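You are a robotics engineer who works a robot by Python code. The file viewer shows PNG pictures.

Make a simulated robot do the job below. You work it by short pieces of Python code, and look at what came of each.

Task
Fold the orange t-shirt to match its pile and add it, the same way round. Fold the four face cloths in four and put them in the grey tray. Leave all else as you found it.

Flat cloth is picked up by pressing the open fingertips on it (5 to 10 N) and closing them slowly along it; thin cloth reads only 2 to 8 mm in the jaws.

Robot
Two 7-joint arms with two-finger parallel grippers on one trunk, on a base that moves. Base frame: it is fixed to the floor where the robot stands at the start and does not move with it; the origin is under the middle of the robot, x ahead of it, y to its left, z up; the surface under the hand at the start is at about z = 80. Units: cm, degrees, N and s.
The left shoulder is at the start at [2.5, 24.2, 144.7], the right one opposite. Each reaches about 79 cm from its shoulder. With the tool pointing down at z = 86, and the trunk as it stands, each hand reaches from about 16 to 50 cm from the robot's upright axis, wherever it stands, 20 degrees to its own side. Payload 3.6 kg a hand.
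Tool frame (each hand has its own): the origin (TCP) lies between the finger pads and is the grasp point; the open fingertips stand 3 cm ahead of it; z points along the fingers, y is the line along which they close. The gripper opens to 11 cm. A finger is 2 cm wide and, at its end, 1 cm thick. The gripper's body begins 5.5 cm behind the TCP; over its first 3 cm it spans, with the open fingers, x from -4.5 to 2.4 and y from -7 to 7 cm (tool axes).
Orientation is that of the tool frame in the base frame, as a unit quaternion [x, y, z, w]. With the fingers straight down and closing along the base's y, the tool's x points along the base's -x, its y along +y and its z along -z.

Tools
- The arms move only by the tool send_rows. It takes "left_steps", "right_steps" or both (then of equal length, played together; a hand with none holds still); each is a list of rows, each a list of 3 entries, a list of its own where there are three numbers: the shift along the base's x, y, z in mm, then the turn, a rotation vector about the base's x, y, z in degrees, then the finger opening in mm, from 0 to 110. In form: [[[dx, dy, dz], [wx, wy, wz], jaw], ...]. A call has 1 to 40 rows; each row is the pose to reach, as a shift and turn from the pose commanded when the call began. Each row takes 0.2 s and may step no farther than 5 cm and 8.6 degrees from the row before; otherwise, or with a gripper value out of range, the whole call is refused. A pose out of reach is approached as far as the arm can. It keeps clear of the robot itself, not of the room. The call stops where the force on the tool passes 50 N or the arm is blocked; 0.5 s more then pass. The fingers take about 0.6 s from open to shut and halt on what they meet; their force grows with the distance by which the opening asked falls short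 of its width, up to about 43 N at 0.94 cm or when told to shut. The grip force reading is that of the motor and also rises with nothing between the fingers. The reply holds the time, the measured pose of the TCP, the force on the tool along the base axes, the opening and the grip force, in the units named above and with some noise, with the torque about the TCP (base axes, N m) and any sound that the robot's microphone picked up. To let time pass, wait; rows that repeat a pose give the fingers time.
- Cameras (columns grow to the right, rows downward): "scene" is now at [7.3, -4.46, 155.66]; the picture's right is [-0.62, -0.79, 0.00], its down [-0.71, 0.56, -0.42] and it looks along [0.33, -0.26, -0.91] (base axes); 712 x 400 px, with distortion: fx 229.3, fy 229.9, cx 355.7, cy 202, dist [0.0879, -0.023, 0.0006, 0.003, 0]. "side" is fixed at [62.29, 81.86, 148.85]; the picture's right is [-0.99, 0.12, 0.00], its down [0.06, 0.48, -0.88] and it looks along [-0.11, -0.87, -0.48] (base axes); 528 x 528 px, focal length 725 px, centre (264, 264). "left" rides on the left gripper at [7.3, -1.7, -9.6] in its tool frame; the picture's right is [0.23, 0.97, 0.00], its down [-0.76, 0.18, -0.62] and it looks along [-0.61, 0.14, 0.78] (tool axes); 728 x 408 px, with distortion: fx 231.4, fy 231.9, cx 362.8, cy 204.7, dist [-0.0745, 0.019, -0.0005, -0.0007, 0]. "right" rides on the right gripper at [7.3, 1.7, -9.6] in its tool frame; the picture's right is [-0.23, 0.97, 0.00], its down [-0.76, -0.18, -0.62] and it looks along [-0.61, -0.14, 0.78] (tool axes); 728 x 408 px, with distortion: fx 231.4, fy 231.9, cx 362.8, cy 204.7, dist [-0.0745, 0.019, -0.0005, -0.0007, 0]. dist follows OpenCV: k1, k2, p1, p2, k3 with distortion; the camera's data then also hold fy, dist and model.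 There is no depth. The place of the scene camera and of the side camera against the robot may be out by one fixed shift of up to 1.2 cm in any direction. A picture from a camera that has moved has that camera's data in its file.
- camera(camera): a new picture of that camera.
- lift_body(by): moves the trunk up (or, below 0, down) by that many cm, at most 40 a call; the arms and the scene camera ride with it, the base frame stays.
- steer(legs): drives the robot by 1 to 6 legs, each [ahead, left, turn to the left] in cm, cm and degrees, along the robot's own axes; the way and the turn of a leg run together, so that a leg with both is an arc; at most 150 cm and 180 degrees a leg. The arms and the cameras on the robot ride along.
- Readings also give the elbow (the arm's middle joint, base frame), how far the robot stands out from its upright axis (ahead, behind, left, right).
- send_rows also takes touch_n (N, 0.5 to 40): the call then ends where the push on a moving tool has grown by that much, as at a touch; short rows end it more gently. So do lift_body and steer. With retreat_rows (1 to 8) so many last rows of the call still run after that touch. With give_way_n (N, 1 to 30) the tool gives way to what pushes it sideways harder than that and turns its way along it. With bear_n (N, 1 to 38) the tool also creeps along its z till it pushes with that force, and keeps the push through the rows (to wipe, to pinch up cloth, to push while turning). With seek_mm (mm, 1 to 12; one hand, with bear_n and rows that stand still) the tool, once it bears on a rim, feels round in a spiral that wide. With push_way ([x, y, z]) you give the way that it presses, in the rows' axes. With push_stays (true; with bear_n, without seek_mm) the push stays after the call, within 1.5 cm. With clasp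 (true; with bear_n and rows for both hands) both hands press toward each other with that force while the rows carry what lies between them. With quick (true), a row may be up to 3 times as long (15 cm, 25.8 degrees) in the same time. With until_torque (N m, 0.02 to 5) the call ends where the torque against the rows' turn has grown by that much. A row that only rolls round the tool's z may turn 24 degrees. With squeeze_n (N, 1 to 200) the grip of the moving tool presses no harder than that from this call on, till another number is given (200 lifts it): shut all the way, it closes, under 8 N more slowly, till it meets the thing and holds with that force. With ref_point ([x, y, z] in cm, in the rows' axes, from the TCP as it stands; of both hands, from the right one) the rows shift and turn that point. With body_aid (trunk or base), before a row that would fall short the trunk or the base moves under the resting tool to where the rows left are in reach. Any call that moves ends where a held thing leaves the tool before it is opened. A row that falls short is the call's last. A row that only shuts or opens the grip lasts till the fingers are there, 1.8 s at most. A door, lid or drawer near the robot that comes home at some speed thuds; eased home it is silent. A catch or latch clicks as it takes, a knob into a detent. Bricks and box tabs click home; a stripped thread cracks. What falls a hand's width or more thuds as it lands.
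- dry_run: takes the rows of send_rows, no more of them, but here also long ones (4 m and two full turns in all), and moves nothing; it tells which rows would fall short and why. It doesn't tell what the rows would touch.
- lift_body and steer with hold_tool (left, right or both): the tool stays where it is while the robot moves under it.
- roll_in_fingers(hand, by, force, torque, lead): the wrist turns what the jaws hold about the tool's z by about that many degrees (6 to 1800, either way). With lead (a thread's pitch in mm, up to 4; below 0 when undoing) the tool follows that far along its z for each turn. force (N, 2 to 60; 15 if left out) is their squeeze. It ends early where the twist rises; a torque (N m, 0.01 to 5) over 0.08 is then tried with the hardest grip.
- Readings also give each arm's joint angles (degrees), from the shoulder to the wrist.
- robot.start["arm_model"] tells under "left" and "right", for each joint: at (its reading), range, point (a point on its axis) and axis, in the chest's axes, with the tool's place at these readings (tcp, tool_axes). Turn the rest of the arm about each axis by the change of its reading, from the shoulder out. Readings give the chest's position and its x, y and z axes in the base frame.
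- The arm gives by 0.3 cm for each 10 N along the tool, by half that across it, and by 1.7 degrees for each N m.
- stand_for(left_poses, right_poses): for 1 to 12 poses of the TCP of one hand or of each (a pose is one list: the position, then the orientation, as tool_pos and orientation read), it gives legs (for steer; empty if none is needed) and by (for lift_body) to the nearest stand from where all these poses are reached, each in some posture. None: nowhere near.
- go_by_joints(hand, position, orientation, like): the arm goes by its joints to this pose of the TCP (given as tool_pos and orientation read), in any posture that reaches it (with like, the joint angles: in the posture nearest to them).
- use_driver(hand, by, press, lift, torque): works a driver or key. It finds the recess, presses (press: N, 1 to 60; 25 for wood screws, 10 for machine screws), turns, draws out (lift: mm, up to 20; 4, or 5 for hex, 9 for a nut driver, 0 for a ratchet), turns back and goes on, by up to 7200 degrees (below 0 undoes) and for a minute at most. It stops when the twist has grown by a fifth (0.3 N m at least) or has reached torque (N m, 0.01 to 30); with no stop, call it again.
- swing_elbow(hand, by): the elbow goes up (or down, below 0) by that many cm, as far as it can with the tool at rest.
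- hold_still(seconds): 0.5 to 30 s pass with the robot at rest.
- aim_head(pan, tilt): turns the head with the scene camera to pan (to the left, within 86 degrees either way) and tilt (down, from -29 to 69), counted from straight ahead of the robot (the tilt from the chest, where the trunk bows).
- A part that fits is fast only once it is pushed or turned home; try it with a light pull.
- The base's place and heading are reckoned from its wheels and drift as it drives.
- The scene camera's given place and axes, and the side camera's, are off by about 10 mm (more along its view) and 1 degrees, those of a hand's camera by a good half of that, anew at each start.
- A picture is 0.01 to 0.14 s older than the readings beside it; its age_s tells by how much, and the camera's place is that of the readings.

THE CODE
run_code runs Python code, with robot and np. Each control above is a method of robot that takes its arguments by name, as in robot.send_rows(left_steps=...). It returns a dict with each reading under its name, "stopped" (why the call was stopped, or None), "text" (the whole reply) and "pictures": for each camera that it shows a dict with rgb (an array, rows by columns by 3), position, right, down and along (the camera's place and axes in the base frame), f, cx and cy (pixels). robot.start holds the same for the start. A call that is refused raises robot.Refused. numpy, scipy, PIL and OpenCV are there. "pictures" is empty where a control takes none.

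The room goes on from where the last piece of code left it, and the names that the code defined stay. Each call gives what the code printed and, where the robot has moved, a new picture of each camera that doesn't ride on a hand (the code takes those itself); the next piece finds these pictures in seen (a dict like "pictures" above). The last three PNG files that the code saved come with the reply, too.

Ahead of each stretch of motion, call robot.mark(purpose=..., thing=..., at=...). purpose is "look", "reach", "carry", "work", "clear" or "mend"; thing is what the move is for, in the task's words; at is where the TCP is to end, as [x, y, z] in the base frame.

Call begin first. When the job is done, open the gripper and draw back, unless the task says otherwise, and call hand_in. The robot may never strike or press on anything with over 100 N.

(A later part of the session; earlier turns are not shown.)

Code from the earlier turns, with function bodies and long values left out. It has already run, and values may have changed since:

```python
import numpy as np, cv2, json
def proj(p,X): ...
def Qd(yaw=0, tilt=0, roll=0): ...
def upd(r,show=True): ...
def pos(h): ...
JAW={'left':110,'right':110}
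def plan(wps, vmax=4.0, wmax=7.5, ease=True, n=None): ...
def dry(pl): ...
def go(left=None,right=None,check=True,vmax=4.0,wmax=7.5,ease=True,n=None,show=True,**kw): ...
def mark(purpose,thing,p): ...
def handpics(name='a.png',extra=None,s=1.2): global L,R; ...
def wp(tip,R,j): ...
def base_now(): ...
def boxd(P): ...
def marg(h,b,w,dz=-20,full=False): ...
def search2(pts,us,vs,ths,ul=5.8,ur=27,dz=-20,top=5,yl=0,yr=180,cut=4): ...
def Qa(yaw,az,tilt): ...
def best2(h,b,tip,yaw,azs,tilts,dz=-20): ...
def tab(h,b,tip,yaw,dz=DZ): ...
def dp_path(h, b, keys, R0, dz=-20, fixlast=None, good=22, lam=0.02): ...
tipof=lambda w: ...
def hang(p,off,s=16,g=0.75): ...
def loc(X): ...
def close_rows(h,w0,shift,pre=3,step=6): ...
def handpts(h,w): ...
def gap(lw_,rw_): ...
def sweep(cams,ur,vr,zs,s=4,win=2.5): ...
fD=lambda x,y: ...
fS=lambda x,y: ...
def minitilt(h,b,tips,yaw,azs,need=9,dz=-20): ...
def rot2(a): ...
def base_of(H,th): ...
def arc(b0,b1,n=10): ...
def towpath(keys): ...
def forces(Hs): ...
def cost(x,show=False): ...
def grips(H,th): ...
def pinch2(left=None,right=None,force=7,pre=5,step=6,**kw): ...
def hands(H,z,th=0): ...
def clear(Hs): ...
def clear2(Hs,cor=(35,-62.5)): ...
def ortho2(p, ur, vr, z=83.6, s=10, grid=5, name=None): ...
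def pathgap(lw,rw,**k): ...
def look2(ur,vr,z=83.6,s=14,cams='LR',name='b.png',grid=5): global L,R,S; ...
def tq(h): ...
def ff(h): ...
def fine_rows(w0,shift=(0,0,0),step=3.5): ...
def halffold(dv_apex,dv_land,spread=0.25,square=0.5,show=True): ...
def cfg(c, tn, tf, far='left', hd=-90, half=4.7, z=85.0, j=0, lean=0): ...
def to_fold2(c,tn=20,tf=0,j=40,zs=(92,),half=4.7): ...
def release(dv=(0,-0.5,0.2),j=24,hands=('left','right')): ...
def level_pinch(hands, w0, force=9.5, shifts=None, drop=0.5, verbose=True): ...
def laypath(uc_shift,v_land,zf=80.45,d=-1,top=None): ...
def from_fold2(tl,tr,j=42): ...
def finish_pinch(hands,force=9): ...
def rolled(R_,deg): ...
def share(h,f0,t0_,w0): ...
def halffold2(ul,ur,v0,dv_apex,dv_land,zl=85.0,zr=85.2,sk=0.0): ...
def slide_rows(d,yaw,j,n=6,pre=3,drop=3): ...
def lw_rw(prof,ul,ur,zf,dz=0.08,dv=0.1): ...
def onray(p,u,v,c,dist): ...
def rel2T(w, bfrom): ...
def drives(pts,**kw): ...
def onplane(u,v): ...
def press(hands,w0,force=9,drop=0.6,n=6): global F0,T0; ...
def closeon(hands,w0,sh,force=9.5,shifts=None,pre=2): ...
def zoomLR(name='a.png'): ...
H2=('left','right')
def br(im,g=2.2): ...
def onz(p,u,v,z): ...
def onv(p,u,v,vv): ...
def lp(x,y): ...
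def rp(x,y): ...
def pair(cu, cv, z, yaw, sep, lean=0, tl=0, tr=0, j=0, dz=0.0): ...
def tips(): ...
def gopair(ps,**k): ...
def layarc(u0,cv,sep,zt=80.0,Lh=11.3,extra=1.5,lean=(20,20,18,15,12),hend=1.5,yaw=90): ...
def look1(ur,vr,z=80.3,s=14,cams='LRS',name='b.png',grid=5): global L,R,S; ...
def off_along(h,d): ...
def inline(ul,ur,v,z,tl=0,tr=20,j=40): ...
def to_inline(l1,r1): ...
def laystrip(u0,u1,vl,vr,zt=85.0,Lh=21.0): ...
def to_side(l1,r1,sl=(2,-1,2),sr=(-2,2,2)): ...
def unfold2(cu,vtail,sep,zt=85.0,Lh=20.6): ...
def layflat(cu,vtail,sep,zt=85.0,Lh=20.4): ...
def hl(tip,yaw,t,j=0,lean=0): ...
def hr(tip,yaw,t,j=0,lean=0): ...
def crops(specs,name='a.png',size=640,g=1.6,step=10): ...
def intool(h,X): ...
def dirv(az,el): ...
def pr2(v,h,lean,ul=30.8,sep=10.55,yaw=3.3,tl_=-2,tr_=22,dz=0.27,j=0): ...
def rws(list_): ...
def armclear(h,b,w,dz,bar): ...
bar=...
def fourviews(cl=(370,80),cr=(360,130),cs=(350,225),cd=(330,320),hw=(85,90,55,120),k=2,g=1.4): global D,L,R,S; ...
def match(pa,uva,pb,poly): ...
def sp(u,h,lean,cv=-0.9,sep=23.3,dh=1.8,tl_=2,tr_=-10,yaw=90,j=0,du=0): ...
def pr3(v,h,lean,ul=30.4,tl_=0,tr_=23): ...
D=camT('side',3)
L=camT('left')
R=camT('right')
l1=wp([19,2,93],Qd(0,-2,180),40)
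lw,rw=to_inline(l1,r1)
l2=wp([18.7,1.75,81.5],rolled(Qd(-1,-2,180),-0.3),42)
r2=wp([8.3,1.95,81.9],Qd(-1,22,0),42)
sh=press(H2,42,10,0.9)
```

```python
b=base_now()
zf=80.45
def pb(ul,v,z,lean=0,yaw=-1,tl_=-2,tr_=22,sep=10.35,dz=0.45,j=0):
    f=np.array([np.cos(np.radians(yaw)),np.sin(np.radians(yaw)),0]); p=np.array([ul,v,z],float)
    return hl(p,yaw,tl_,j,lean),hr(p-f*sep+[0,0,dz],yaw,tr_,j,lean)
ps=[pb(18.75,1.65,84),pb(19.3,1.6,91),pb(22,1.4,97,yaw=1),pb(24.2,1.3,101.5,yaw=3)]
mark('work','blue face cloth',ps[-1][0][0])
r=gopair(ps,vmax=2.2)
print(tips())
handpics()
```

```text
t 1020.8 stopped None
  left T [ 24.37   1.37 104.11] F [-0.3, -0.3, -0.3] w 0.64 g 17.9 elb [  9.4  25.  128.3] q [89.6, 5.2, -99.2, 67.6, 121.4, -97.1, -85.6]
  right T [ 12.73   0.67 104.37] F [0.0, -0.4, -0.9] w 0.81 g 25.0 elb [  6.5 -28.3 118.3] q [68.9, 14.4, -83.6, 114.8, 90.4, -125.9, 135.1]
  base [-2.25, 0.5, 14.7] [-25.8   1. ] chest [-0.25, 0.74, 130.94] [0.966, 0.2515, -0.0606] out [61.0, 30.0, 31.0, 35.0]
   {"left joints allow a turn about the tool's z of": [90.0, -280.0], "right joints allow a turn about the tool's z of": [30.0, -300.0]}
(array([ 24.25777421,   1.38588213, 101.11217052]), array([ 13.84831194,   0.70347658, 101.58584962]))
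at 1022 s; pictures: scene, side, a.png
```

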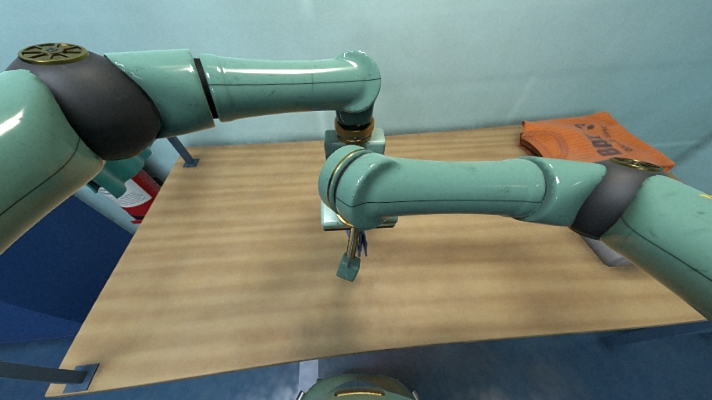

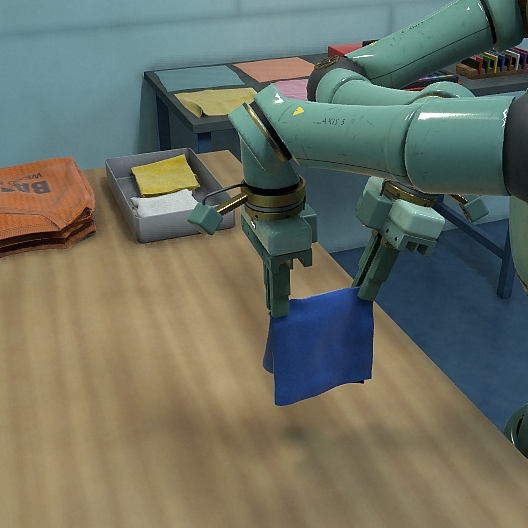

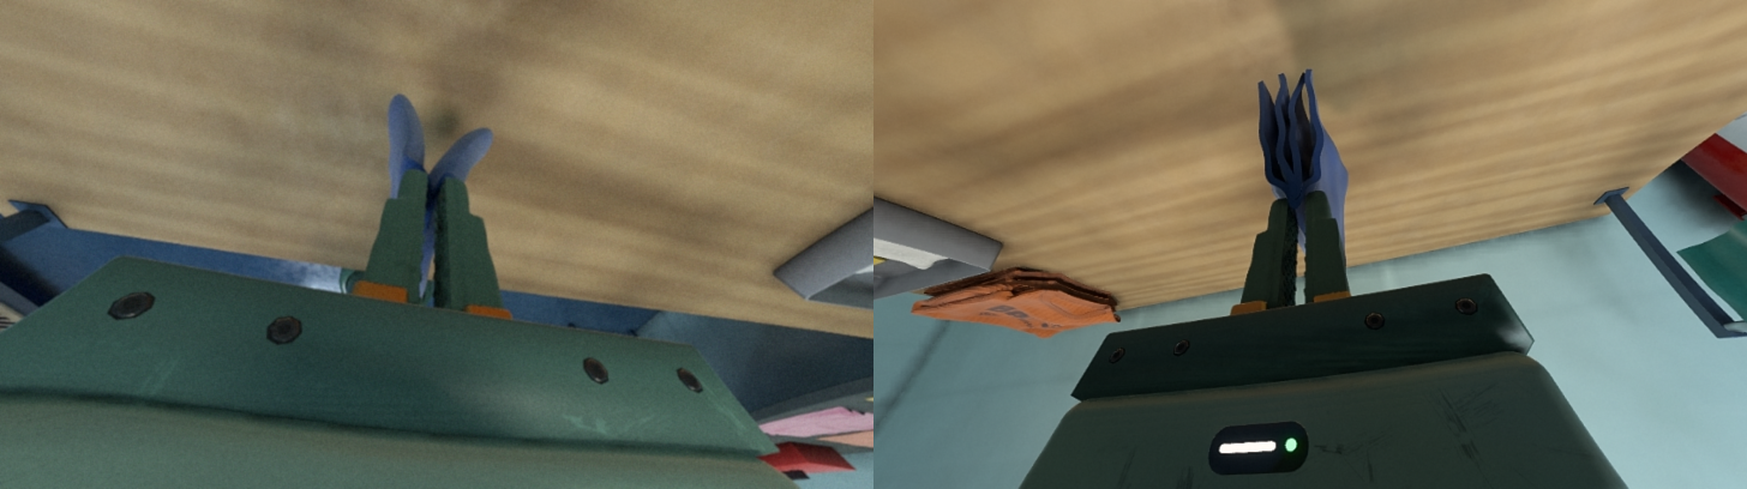

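```python
mark('carry','blue face cloth',[29.4,-72,104])
r=drives([(-20.9,-72.5,0)])
print(base_now(),tips())
look1((8,44),(-100,-52),z=81.0,s=11)
```

```text
[[  4.7 -73.6  -0.3]]
t 1026.9 stopped None
  left T [ 29.36 -71.25 104.08] F [-0.1, -0.2, -0.3] w 0.64 g 17.6 elb [ 14.2 -47.6 128.3] q [89.6, 5.3, -99.2, 67.6, 121.4, -97.0, -85.6]
  right T [ 17.7  -72.02 104.26] F [0.1, -0.4, -0.7] w 0.81 g 25.1 elb [  11.6 -100.9  118.2] q [68.7, 14.6, -83.6, 114.9, 90.1, -125.7, 134.6]
  base [20.15, -69.1, 14.7] [-21.4 -71.9] chest [22.69, -68.56, 130.94] [0.9649, 0.2553, -0.0606] out [61.0, 30.0, 31.0, 35.0]
[-21.36752051 -71.94019766   0.3       ] (array([ 29.24405685, -71.23595383, 101.08217351]), array([ 18.81223276, -71.97256081, 101.47400996]))
at 1028 s; pictures: scene, side, b.png
```

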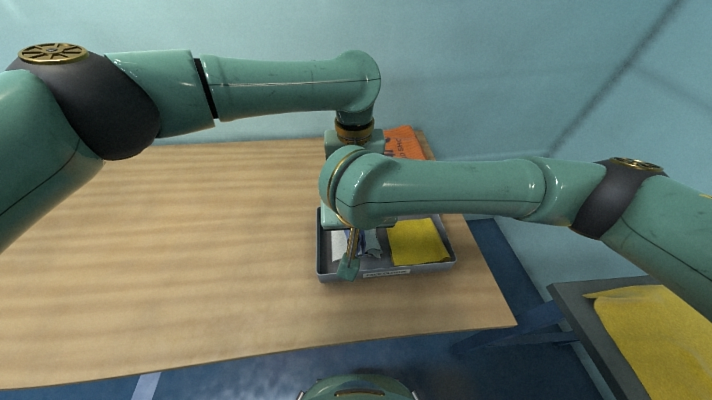

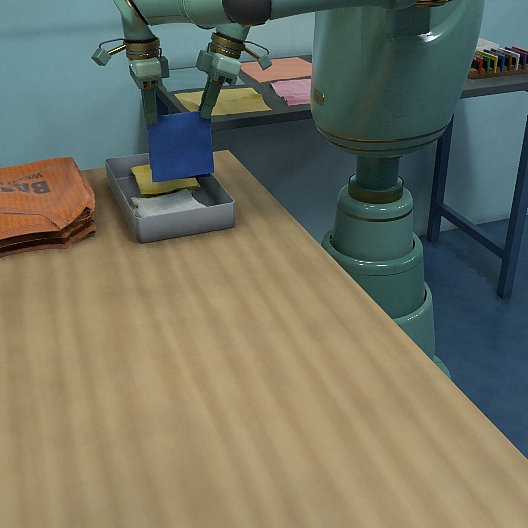

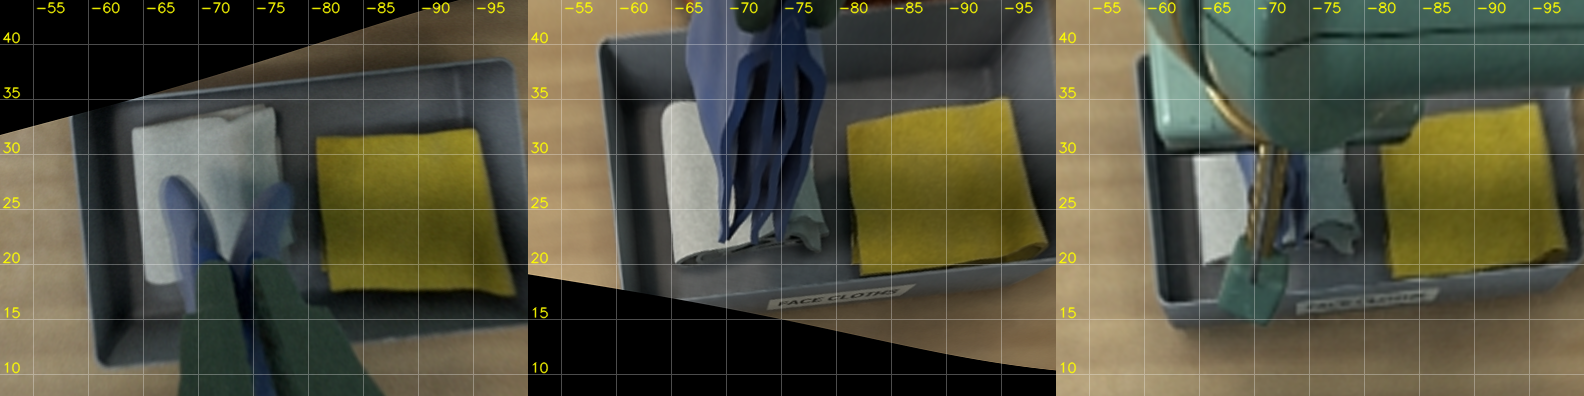

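```python
zf=82.0
def p4(v,h,lean,ul,tl_,tr_,yaw=4.5): return pb(ul,v,zf+h,lean,yaw,tl_,tr_,sep=10.3,dz=0.4)
v0=-66.3
for ul0,tl_,tr_ in((31.8,6,26),(31.8,9,28),(31.2,6,26)):
    ps=[p4(v0,14.2,14,ul0,tl_,tr_),p4(v0-2.4,11.3,16,ul0+0.2,tl_,tr_),p4(v0-5.5,8.7,12,ul0+0.4,tl_,tr_),p4(v0-8.5,5.2,6,ul0+0.6,tl_,tr_),p4(v0-10.7,1.9,0,ul0+0.8,tl_,tr_)]
    pl=plan({'left':[p[0] for p in ps],'right':[p[1] for p in ps]},vmax=2.2)
    print(ul0,tl_,tr_,[round(gap(*p),1) for p in ps],dry(pl)[:400])
```

```text
31.8 6 26 [np.float64(4.7), np.float64(4.7), np.float64(4.7), np.float64(4.7), np.float64(4.7)] left hand would fall short: row 12, 13 (row 12: joint 2 at its end (1 is at the shoulder); short by 0.9 cm and 1.0 degrees; the last pose is in reach with the trunk moved by -10.0 cm; with body_aid the robot looks for a place from which the rows are in reach)
31.8 9 28 [np.float64(4.3), np.float64(4.3), np.float64(4.3), np.float64(4.3), np.float64(4.3)] every row is in reach
31.2 6 26 [np.float64(4.7), np.float64(4.7), np.float64(4.7), np.float64(4.7), np.float64(4.7)] every row is in reach
at 1028 s; pictures: scene, side
```

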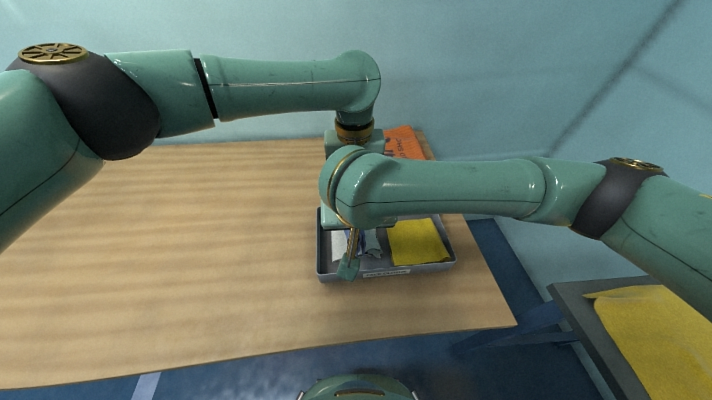

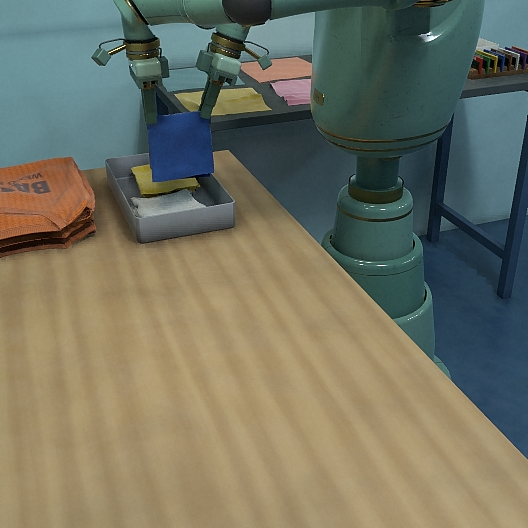

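```python
ul0,tl_,tr_=31.7,8,26
ps=[p4(v0,14.2,16,ul0,tl_,tr_),p4(v0-2.4,11.3,18,ul0+0.2,tl_,tr_),p4(v0-5.5,8.7,13,ul0+0.4,tl_,tr_),p4(v0-8.5,5.2,6,ul0+0.6,tl_,tr_),p4(v0-10.7,1.9,0,ul0+0.8,tl_,tr_)]
print(dry(plan({'left':[p[0] for p in ps],'right':[p[1] for p in ps]},vmax=2.2))[:200])
mark('carry','blue face cloth',ps[-1][0][0])
r=gopair(ps[:1],vmax=2.0)
print(tips())
fourviews(cl=(360,130),cr=(360,130),cs=(355,240),cd=(170,170),hw=(100,100,55,70))
```

```text
every row is in reach
t 1029.4 stopped None
  left T [ 31.28 -67.13  99.02] F [-0.5, -0.2, 0.2] w 0.62 g 15.6 elb [ 13.9 -49.6 126.6] q [87.4, 1.2, -108.6, 64.0, 109.4, -99.2, -80.1]
  right T [ 20.19 -67.87  99.16] F [-0.2, -0.6, -1.3] w 0.76 g 24.4 elb [   8.  -101.7  112.4] q [55.6, 15.8, -79.4, 108.5, 60.5, -97.4, 115.4]
  base [20.14, -69.08, 14.7] [-21.4 -71.9] chest [22.68, -68.46, 130.93] [0.9649, 0.2554, -0.0606] out [61.0, 30.0, 30.0, 36.0]
   {"left joints allow a turn about the tool's z of": [90.0, -260.0], "right joints allow a turn about the tool's z of": [90.0, -340.0]}
(array([ 31.63888762, -66.28003206,  96.16590244]), array([ 21.45313611, -67.02862643,  96.57091313]))
at 1030 s; pictures: scene, side, a.png
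```

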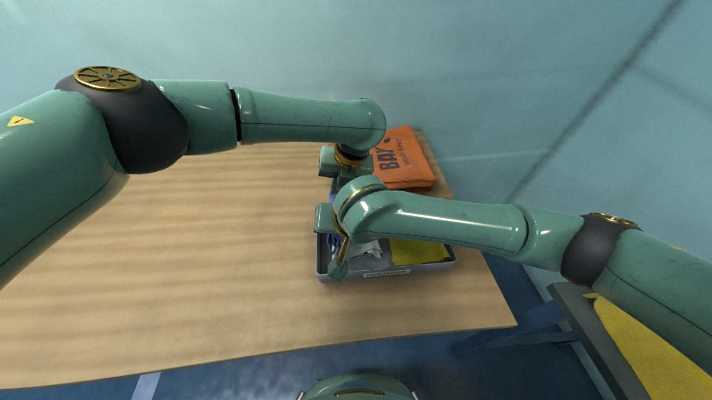

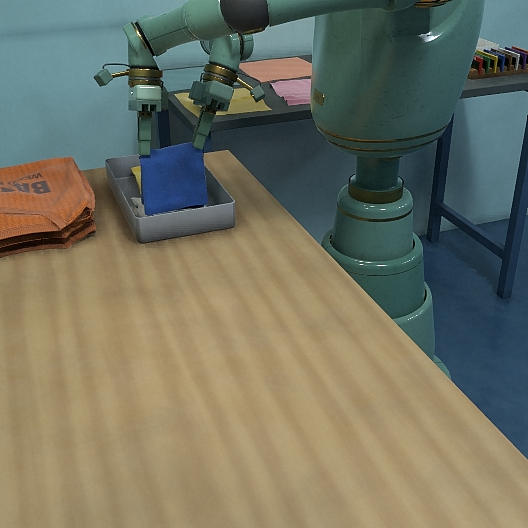

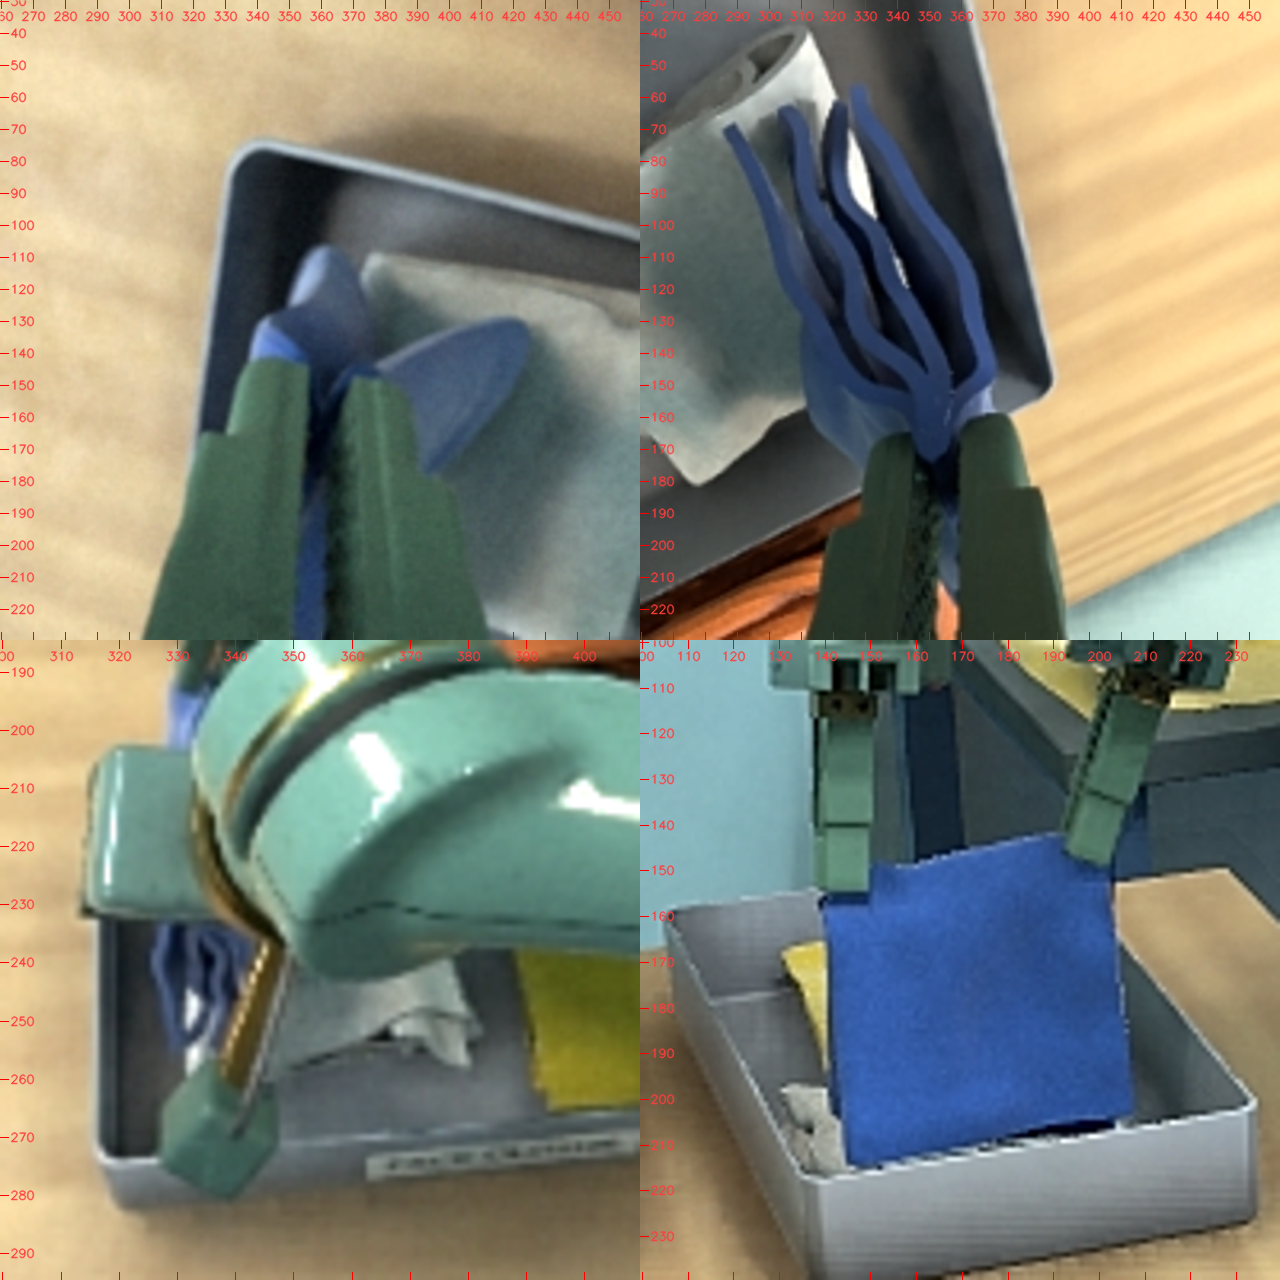

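```python
for z in (84.0,85.0):
    print(z,[np.round(onz(L,*p,z),1) for p in ((358,107),(423,133))],[np.round(onz(R,*p,z),1) for p in ((288,69),(306,63),(322,62),(329,57))])
print('white',np.round(onz(L,372,109,82),1),np.round(onz(R,310,38,82.3),1),np.round(onz(R,310,38,81.5),1))
```

```text
84.0 [array([ 32.3, -62.7,  84. ]), array([ 32.2, -69.7,  84. ])] [array([ 20.3, -68.6,  84. ]), array([ 20.4, -66.9,  84. ]), array([ 20.8, -65.5,  84. ]), array([ 20.7, -64.7,  84. ])]
85.0 [array([ 32.5, -62.9,  85. ]), array([ 32.4, -69.7,  85. ])] [array([ 19.8, -68.6,  85. ]), array([ 19.9, -67. ,  85. ]), array([ 20.3, -65.6,  85. ]), array([ 20.1, -64.9,  85. ])]
white [ 32.3 -63.8  82. ] [ 19.4 -65.7  82.3] [ 19.8 -65.6  81.5]
at 1030 s; pictures: none, as the robot has not moved
```

```python
tl,tr=tips()
pl_=np.array(proj(D,tl)).ravel()[:2]; pr_=np.array(proj(D,tr)).ravel()[:2]
print(pl_,pr_)
off=0.5*((np.array([144.5,153.5])-pl_)+(np.array([197.5,147.5])-pr_)); print(off)
for z in (83,83.5,84,84.5,85):
    a=onz(L,358,107,z); b_=onz(R,329,57,z)
    print(z,np.round(np.array(proj(D,a)).ravel()[:2]+off,1),np.round(np.array(proj(D,b_)).ravel()[:2]+off,1))
```

```text
[145.6898197  165.35984989] [195.32229378 154.86312105]
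[ 0.49394326 -9.61148547]
83 [153.9 225.4] [203.9 211.8]
83.5 [153.1 222.9] [205.  209.2]
84 [152.4 220.5] [206.1 206.6]
84.5 [151.7 218. ] [207.2 204. ]
85 [151.  215.6] [208.3 201.4]
at 1030 s; pictures: none, as the robot has not moved
```

```python
ps=[p4(-65.0,11.7,18,31.7,8,26),p4(-69.0,11.0,20,31.9,8,26),p4(-72.6,9.2,16,32.1,8,26),p4(-75.6,5.9,8,32.3,8,26),p4(-77.5,2.0,0,32.5,9,26)]
print(dry(plan({'left':[p[0] for p in ps],'right':[p[1] for p in ps]},vmax=2.2))[:300])
r=gopair(ps[:3],vmax=1.8)
print(tips())
fourviews(cl=(340,130),cr=(380,130),cs=(355,240),cd=(170,180),hw=(100,100,55,70))
```

```text
every row is in reach
t 1032.4 stopped None
  left T [ 31.84 -73.37  94.09] F [-0.5, 0.3, -0.2] w 0.46 g 43.2 elb [ 11.  -58.8 122. ] q [77.5, -15.8, -107.1, 35.7, 104.5, -95.6, -90.3]
  right T [ 20.5  -74.33  94.2 ] F [0.1, -0.6, -1.1] w 0.76 g 23.7 elb [   4.9 -107.6  111.3] q [50.2, 27.1, -79.8, 110.2, 53.4, -84.8, 106.1]
  base [20.14, -69.08, 14.7] [-21.4 -71.9] chest [22.68, -68.5, 130.93] [0.9649, 0.2554, -0.0605] out [61.0, 30.0, 31.0, 42.0]
   {"left joints allow a turn about the tool's z of": [80.0, -270.0], "right joints allow a turn about the tool's z of": [110.0, -330.0]}
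(array([ 32.18736171, -72.52463775,  91.23181449]), array([ 21.73818738, -73.47861758,  91.60095327]))
at 1032 s; pictures: scene, side, a.png
```

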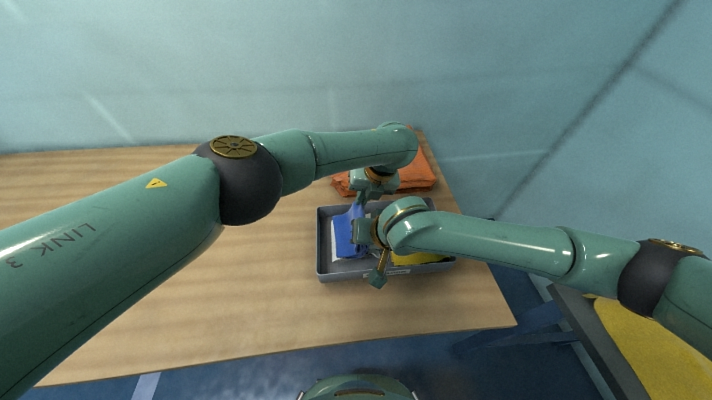

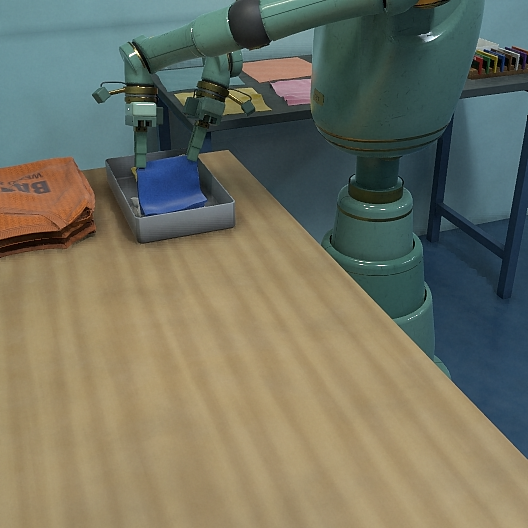

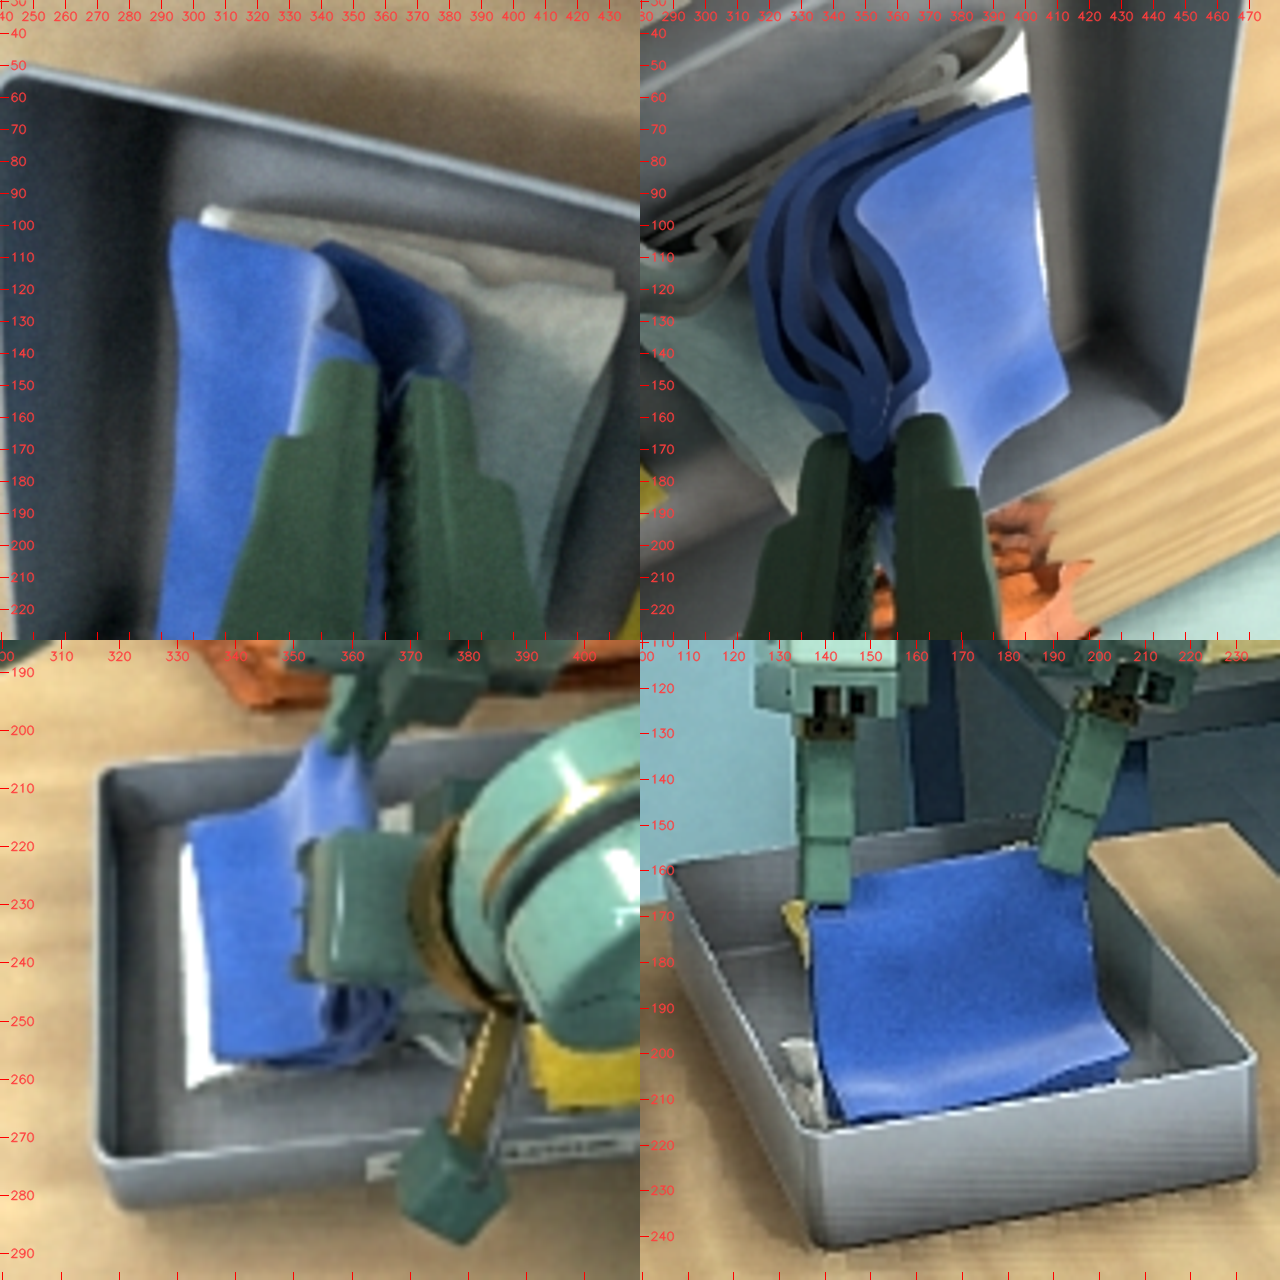

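```python
ps=[p4(-75.8,6.2,8,32.3,8,26),p4(-77.8,2.2,0,32.4,10,26)]
print(dry(plan({'left':[p[0] for p in ps],'right':[p[1] for p in ps]},vmax=1.8))[:300])
r=gopair(ps,vmax=1.8)
print(tips())
fourviews(cl=(320,150),cr=(400,130),cs=(360,240),cd=(170,190),hw=(120,120,55,70))
```

```text
every row is in reach
t 1034.3 stopped None
  left T [ 31.86 -77.77  87.15] F [0.0, -0.2, 0.1] w 0.44 g 42.5 elb [  8.  -61.5 117.9] q [67.4, -21.3, -104.5, 20.2, 95.6, -70.0, -106.9]
  right T [ 20.87 -78.64  87.34] F [-0.1, -0.4, -0.4] w 0.74 g 22.4 elb [   4.4 -106.5  110.1] q [48.3, 25.0, -86.2, 100.7, 47.9, -90.7, 104.6]
  base [20.14, -69.08, 14.7] [-21.4 -71.9] chest [22.68, -68.44, 130.96] [0.965, 0.2553, -0.0605] out [61.0, 30.0, 31.0, 40.0]
   {"left joints allow a turn about the tool's z of": [60.0, -280.0], "right joints allow a turn about the tool's z of": [120.0, -310.0]}
(array([ 32.39024412, -77.7275887 ,  84.19673353]), array([ 22.19089634, -78.53004031,  84.64632364]))
at 1034 s; pictures: scene, side, a.png
```

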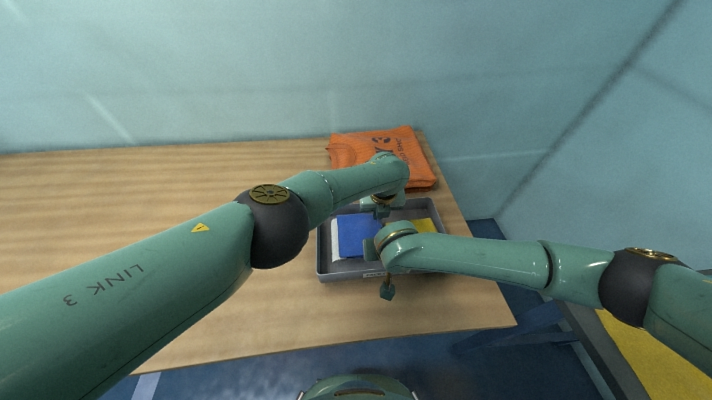

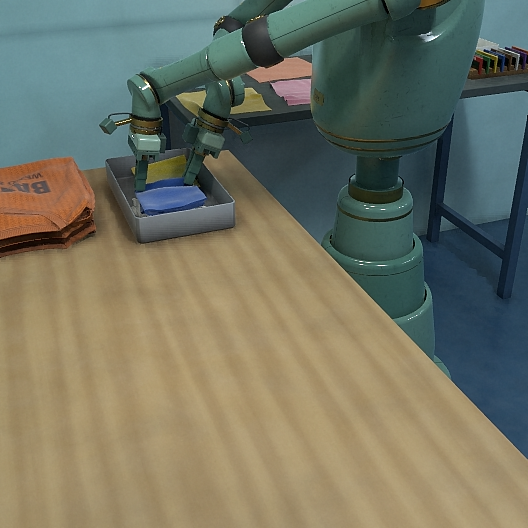

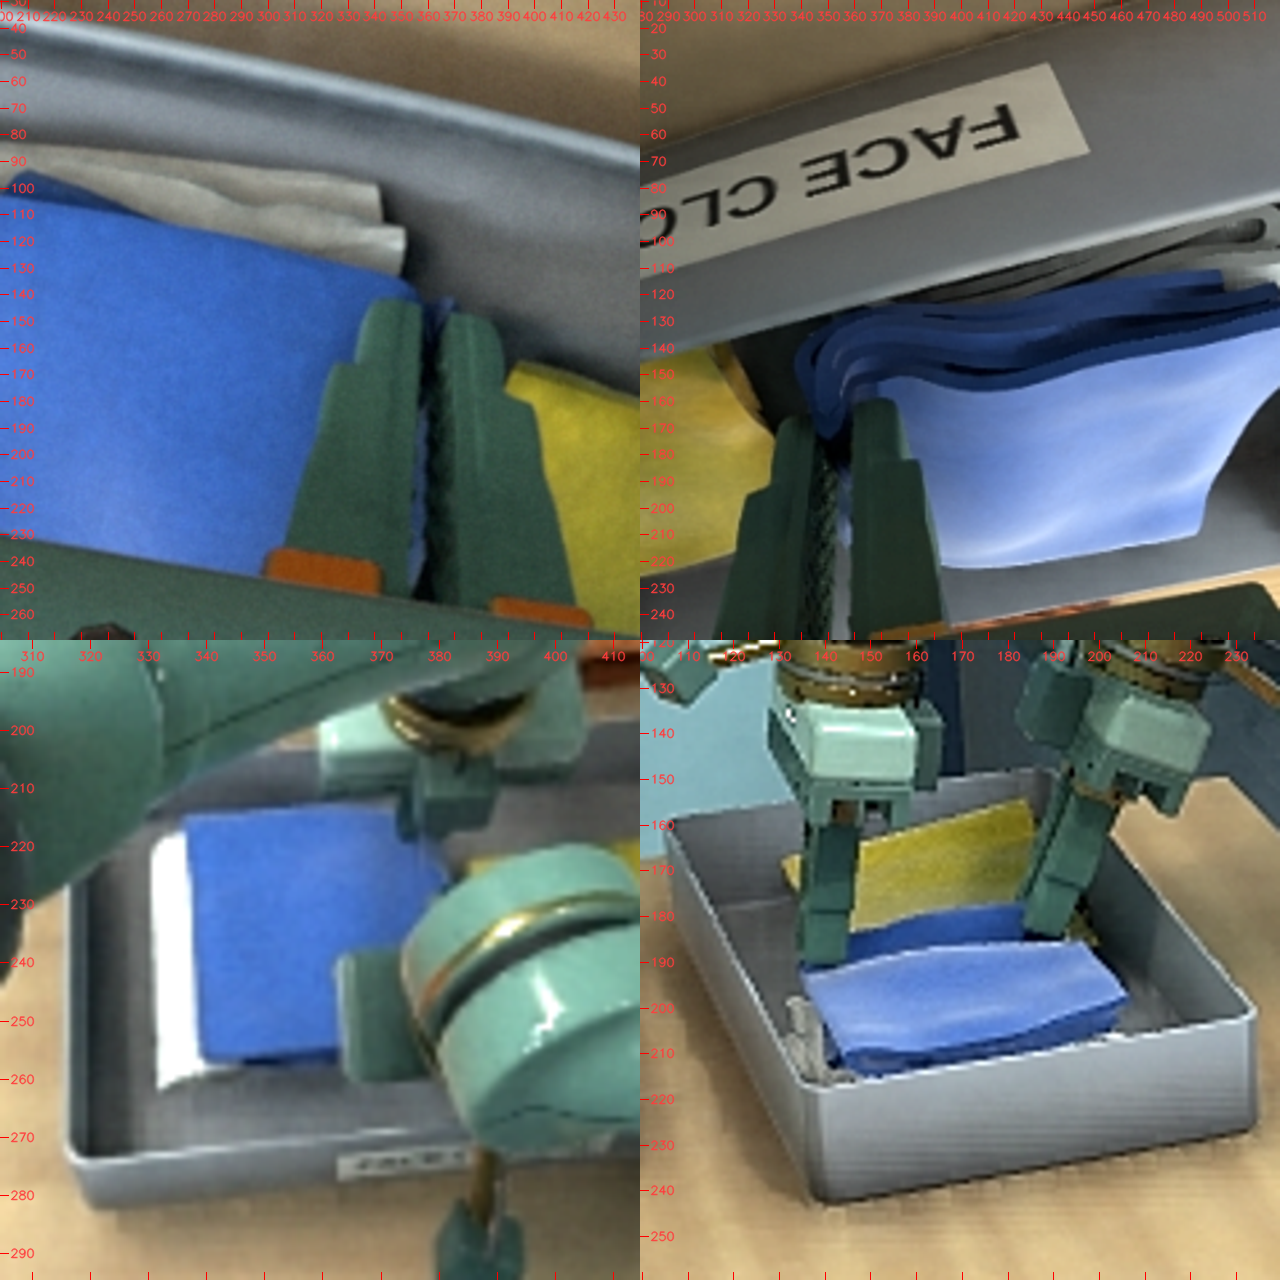

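```python
mark('clear','blue face cloth',pos('left')+[-2,0,12])
rows=rws([(0,0,0,8),(0,0,0.15,16),(0,0,0.3,24),(0,0,0.5,24)])
r=upd(robot.send_rows(left_steps=rows,right_steps=rows),False); JAW['left']=JAW['right']=24
a=pb(32.2,-77.7,88,0,4.5,9,26,sep=10.4,j=26); c=pb(30.5,-75.5,96,0,2,4,22,sep=12,j=34)
r=gopair([a,c],vmax=3)
look1((8,44),(-100,-52),z=83.0,s=11)
```

```text
t 1037.7 stopped None
  left T [ 30.29 -75.48  98.94] F [0.2, 0.1, -0.4] w 3.52 g 0.1 elb [ 13.6 -52.2 125.6] q [85.0, -3.4, -103.3, 58.5, 111.1, -86.9, -89.2]
  right T [ 17.37 -75.93  99.23] F [-0.1, -0.3, -0.4] w 3.36 g 0.0 elb [   7.9 -104.9  113.3] q [57.1, 21.7, -80.8, 117.5, 77.4, -122.6, 126.8]
  base [20.14, -69.08, 14.7] [-21.4 -71.9] chest [22.7, -68.51, 130.87] [0.9649, 0.2554, -0.0609] out [60.0, 30.0, 30.0, 39.0]
   {"left joints allow a turn about the tool's z of": [80.0, -280.0], "right joints allow a turn about the tool's z of": [80.0, -310.0]}
at 1038 s; pictures: scene, side, b.png
```

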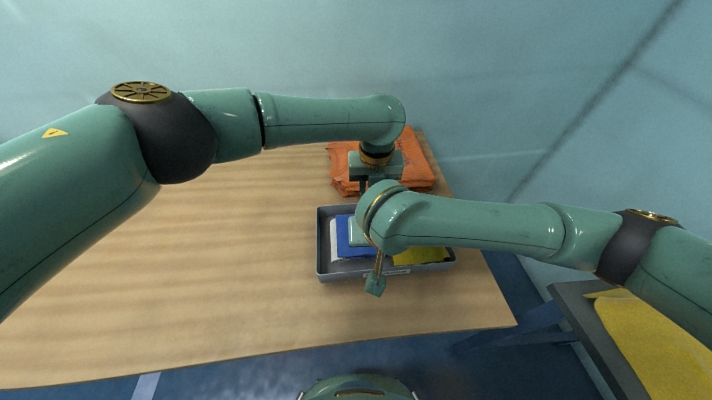

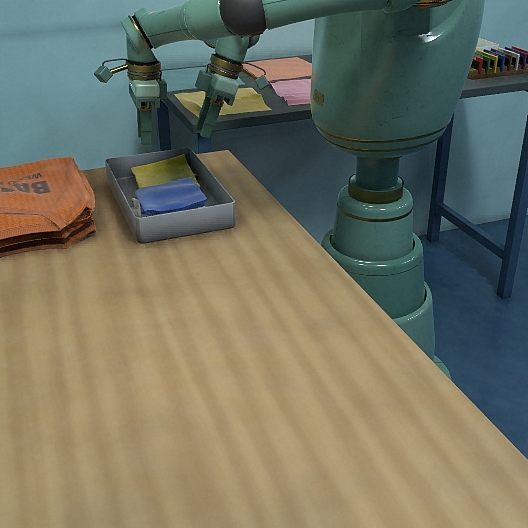

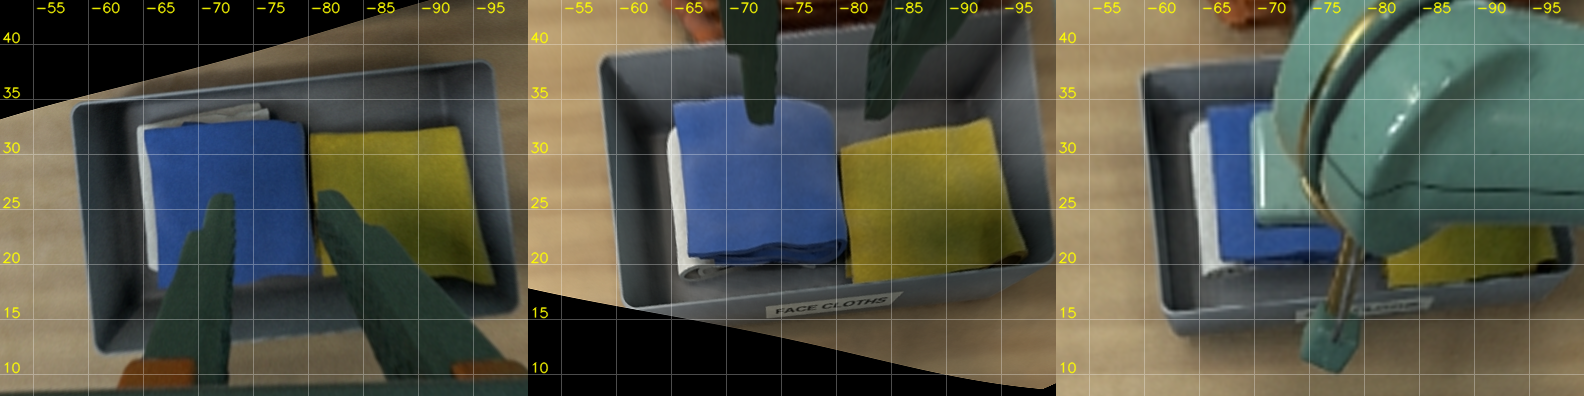

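```python
print(bar.shape,np.round(bar[[0,-1]],1))
tgt=np.array([30.5,56.5,95.0])
for hd in (0,10,20):
  for bv in (25,32,39):
    b=(-27,bv,hd); out=[]
    for yaw,t in ((20,70),(30,70),(30,60),(30,80)):
        w=hr(tgt,yaw,t,30); w0=(w[0]-w[1].apply([0,0,1])*10,w[1],30)
        out.append((round(float(marg('right',b,w,dz=-14))),round(float(marg('right',b,w0,dz=-14)))))
    print(b,out)
```

```text
(75, 3) [[ -7.3  56.5 108.8]
 [ -5.7  56.6 108. ]]
(-27, 25, 0) [(-22, -7), (-15, 4), (-15, 2), (-19, 3)]
(-27, 32, 0) [(-1, 10), (-1, 19), (-2, 17), (-7, 19)]
(-27, 39, 0) [(11, 23), (17, 32), (16, 30), (16, 32)]
(-27, 25, 10) [(-10, 5), (-3, 15), (-2, 14), (-7, 14)]
(-27, 32, 10) [(8, 20), (15, 29), (15, 28), (13, 28)]
(-27, 39, 10) [(24, 33), (30, 42), (30, 40), (29, 41)]
(-27, 25, 20) [(3, 17), (11, 26), (12, 26), (6, 25)]
(-27, 32, 20) [(23, 30), (29, 39), (29, 39), (25, 38)]
(-27, 39, 20) [(37, 39), (42, 34), (43, 31), (41, 40)]
at 1038 s; pictures: none, as the robot has not moved
```

```python
b=base_now()
def relp(a,l,z): return np.array([b[0]+a,b[1]+l,z])
lw=[hl(relp(46,12,108),35,-8,32),hl(relp(36,26,118),75,-30,30)]
rw=[hr(relp(41,-2,98),12,40,32),hr(relp(44,6,101),30,66,34)]
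print(pathgap(lw,rw),dry(plan({'left':lw,'right':rw})))
print(marg('left',b,lw[-1],dz=-14,full=True),marg('right',b,rw[-1],dz=-14,full=True))
```

```text
6.1 every row is in reach
(np.float64(9.121100270810302), array([  84.,   72.,  -65.,  115.,  155., -109.,  -24.]), array([ -5.1, -18.7, 129.6]), np.float64(37.2)) (np.float64(26.707286399246073), array([ 34.,  20., -73., 117.,   4., -75.,  78.]), array([  -0.8, -103.8,  104.8]), np.float64(36.3))
at 1038 s; pictures: scene, side
```

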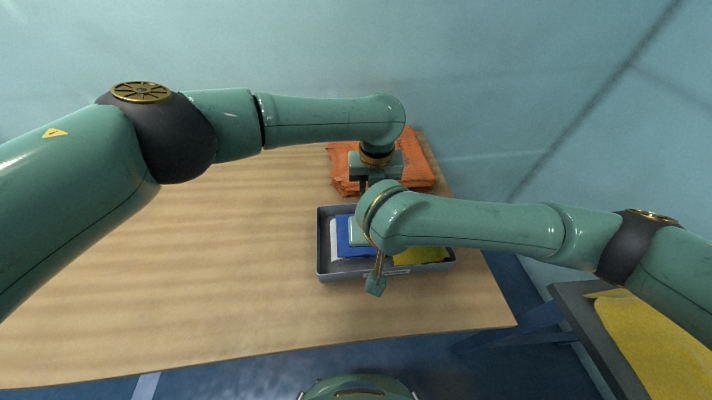

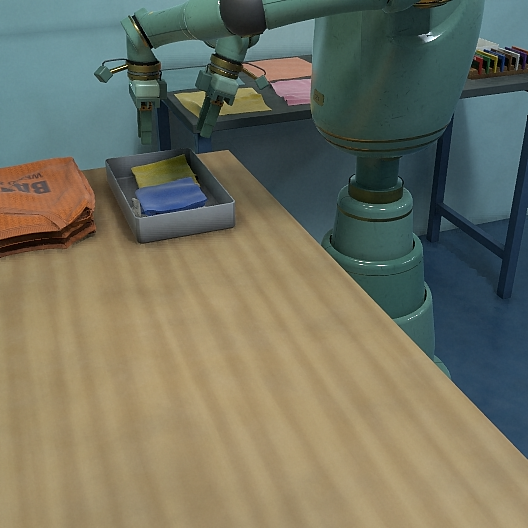

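```python
lw=[hl(relp(47,8,108),20,-4,32),hl(relp(43,18,118),42,-14,30)]
print(pathgap(lw,rw),marg('left',b,lw[-1],dz=-14,full=True))
mark('reach','teal face cloth',[17,45,102])
r=go(left=lw,right=rw,vmax=3.5)
```

```text
6.1 (np.float64(11.854735064107786), array([ 106.,   43.,  -91.,   99.,  152., -115.,  -43.]), array([  7.1, -28.4, 135.9]), np.float64(43.6))
t 1040.6 stopped None
  left T [ 22.12 -53.47 120.97] F [0.4, -0.1, -0.3] w 2.92 g 0.2 elb [  6.2 -28.7 139.7] q [116.2, 42.3, -105.2, 99.3, 152.9, -104.2, -51.9]
  right T [ 20.13 -67.29 102.23] F [0.2, -1.2, -1.4] w 3.36 g 0.1 elb [   8.3 -104.5  113.9] q [60.3, 21.1, -100.3, 117.5, 10.8, -84.3, 110.2]
  base [20.14, -69.08, 14.7] [-21.4 -71.9] chest [22.68, -68.5, 130.87] [0.9649, 0.2554, -0.0607] out [52.0, 30.0, 50.0, 39.0]
   {"left joints allow a turn about the tool's z of": [160.0, -240.0], "right joints allow a turn about the tool's z of": [140.0, -340.0]}
at 1041 s; pictures: scene, side
```

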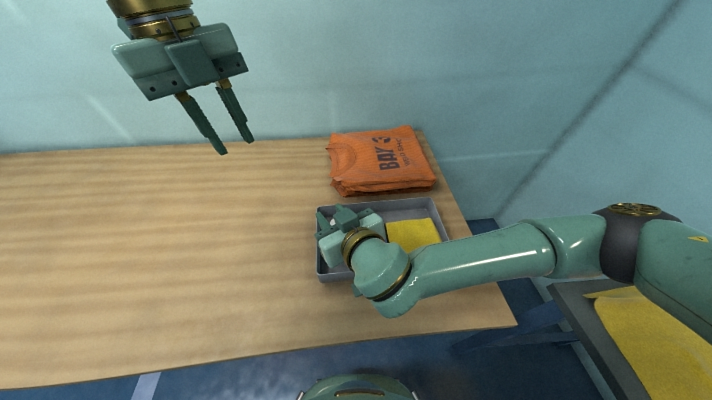

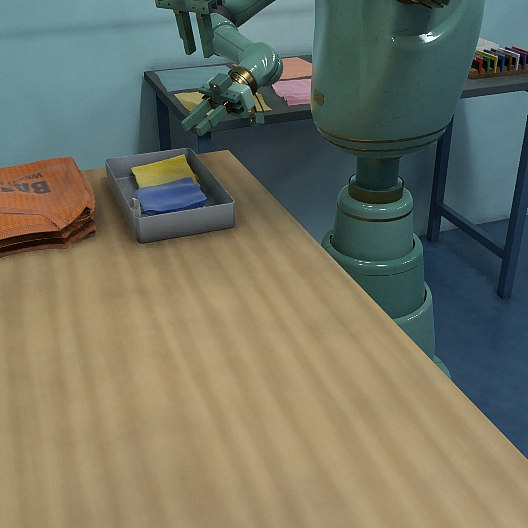

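```python
r=drives([(-26.4,-4,0),(-27.6,37,0)])
print(base_now(),tips())
fourviews(cl=(360,200),cr=(360,200),cs=(260,170),cd=(264,264),hw=(200,200,110,264))
```

```text
[[-4.8 67.9 -0.3]
 [-1.2 41.   0. ]]
t 1048.6 stopped None
  left T [ 15.47  53.88 120.94] F [0.2, -0.1, -0.4] w 2.92 g 0.1 elb [ -0.4  78.7 139.7] q [116.1, 42.2, -105.2, 99.2, 152.9, -104.3, -52.0]
  right T [ 13.47  40.05 102.19] F [0.0, -1.1, -1.7] w 3.36 g 0.0 elb [  1.5   2.9 113.9] q [60.3, 21.1, -100.3, 117.4, 10.8, -84.2, 110.2]
  base [-12.44, 33.46, 14.5] [-27.4  35.5] chest [-10.59, 33.9, 130.88] [0.9657, 0.2523, -0.0609] out [52.0, 30.0, 50.0, 39.0]
[-27.4280109   35.50249477   0.1       ] (array([ 14.94487943,  53.39778364, 118.02626594]), array([ 15.83637942,  41.40896038, 100.95564125]))
at 1049 s; pictures: scene, side, a.png
```

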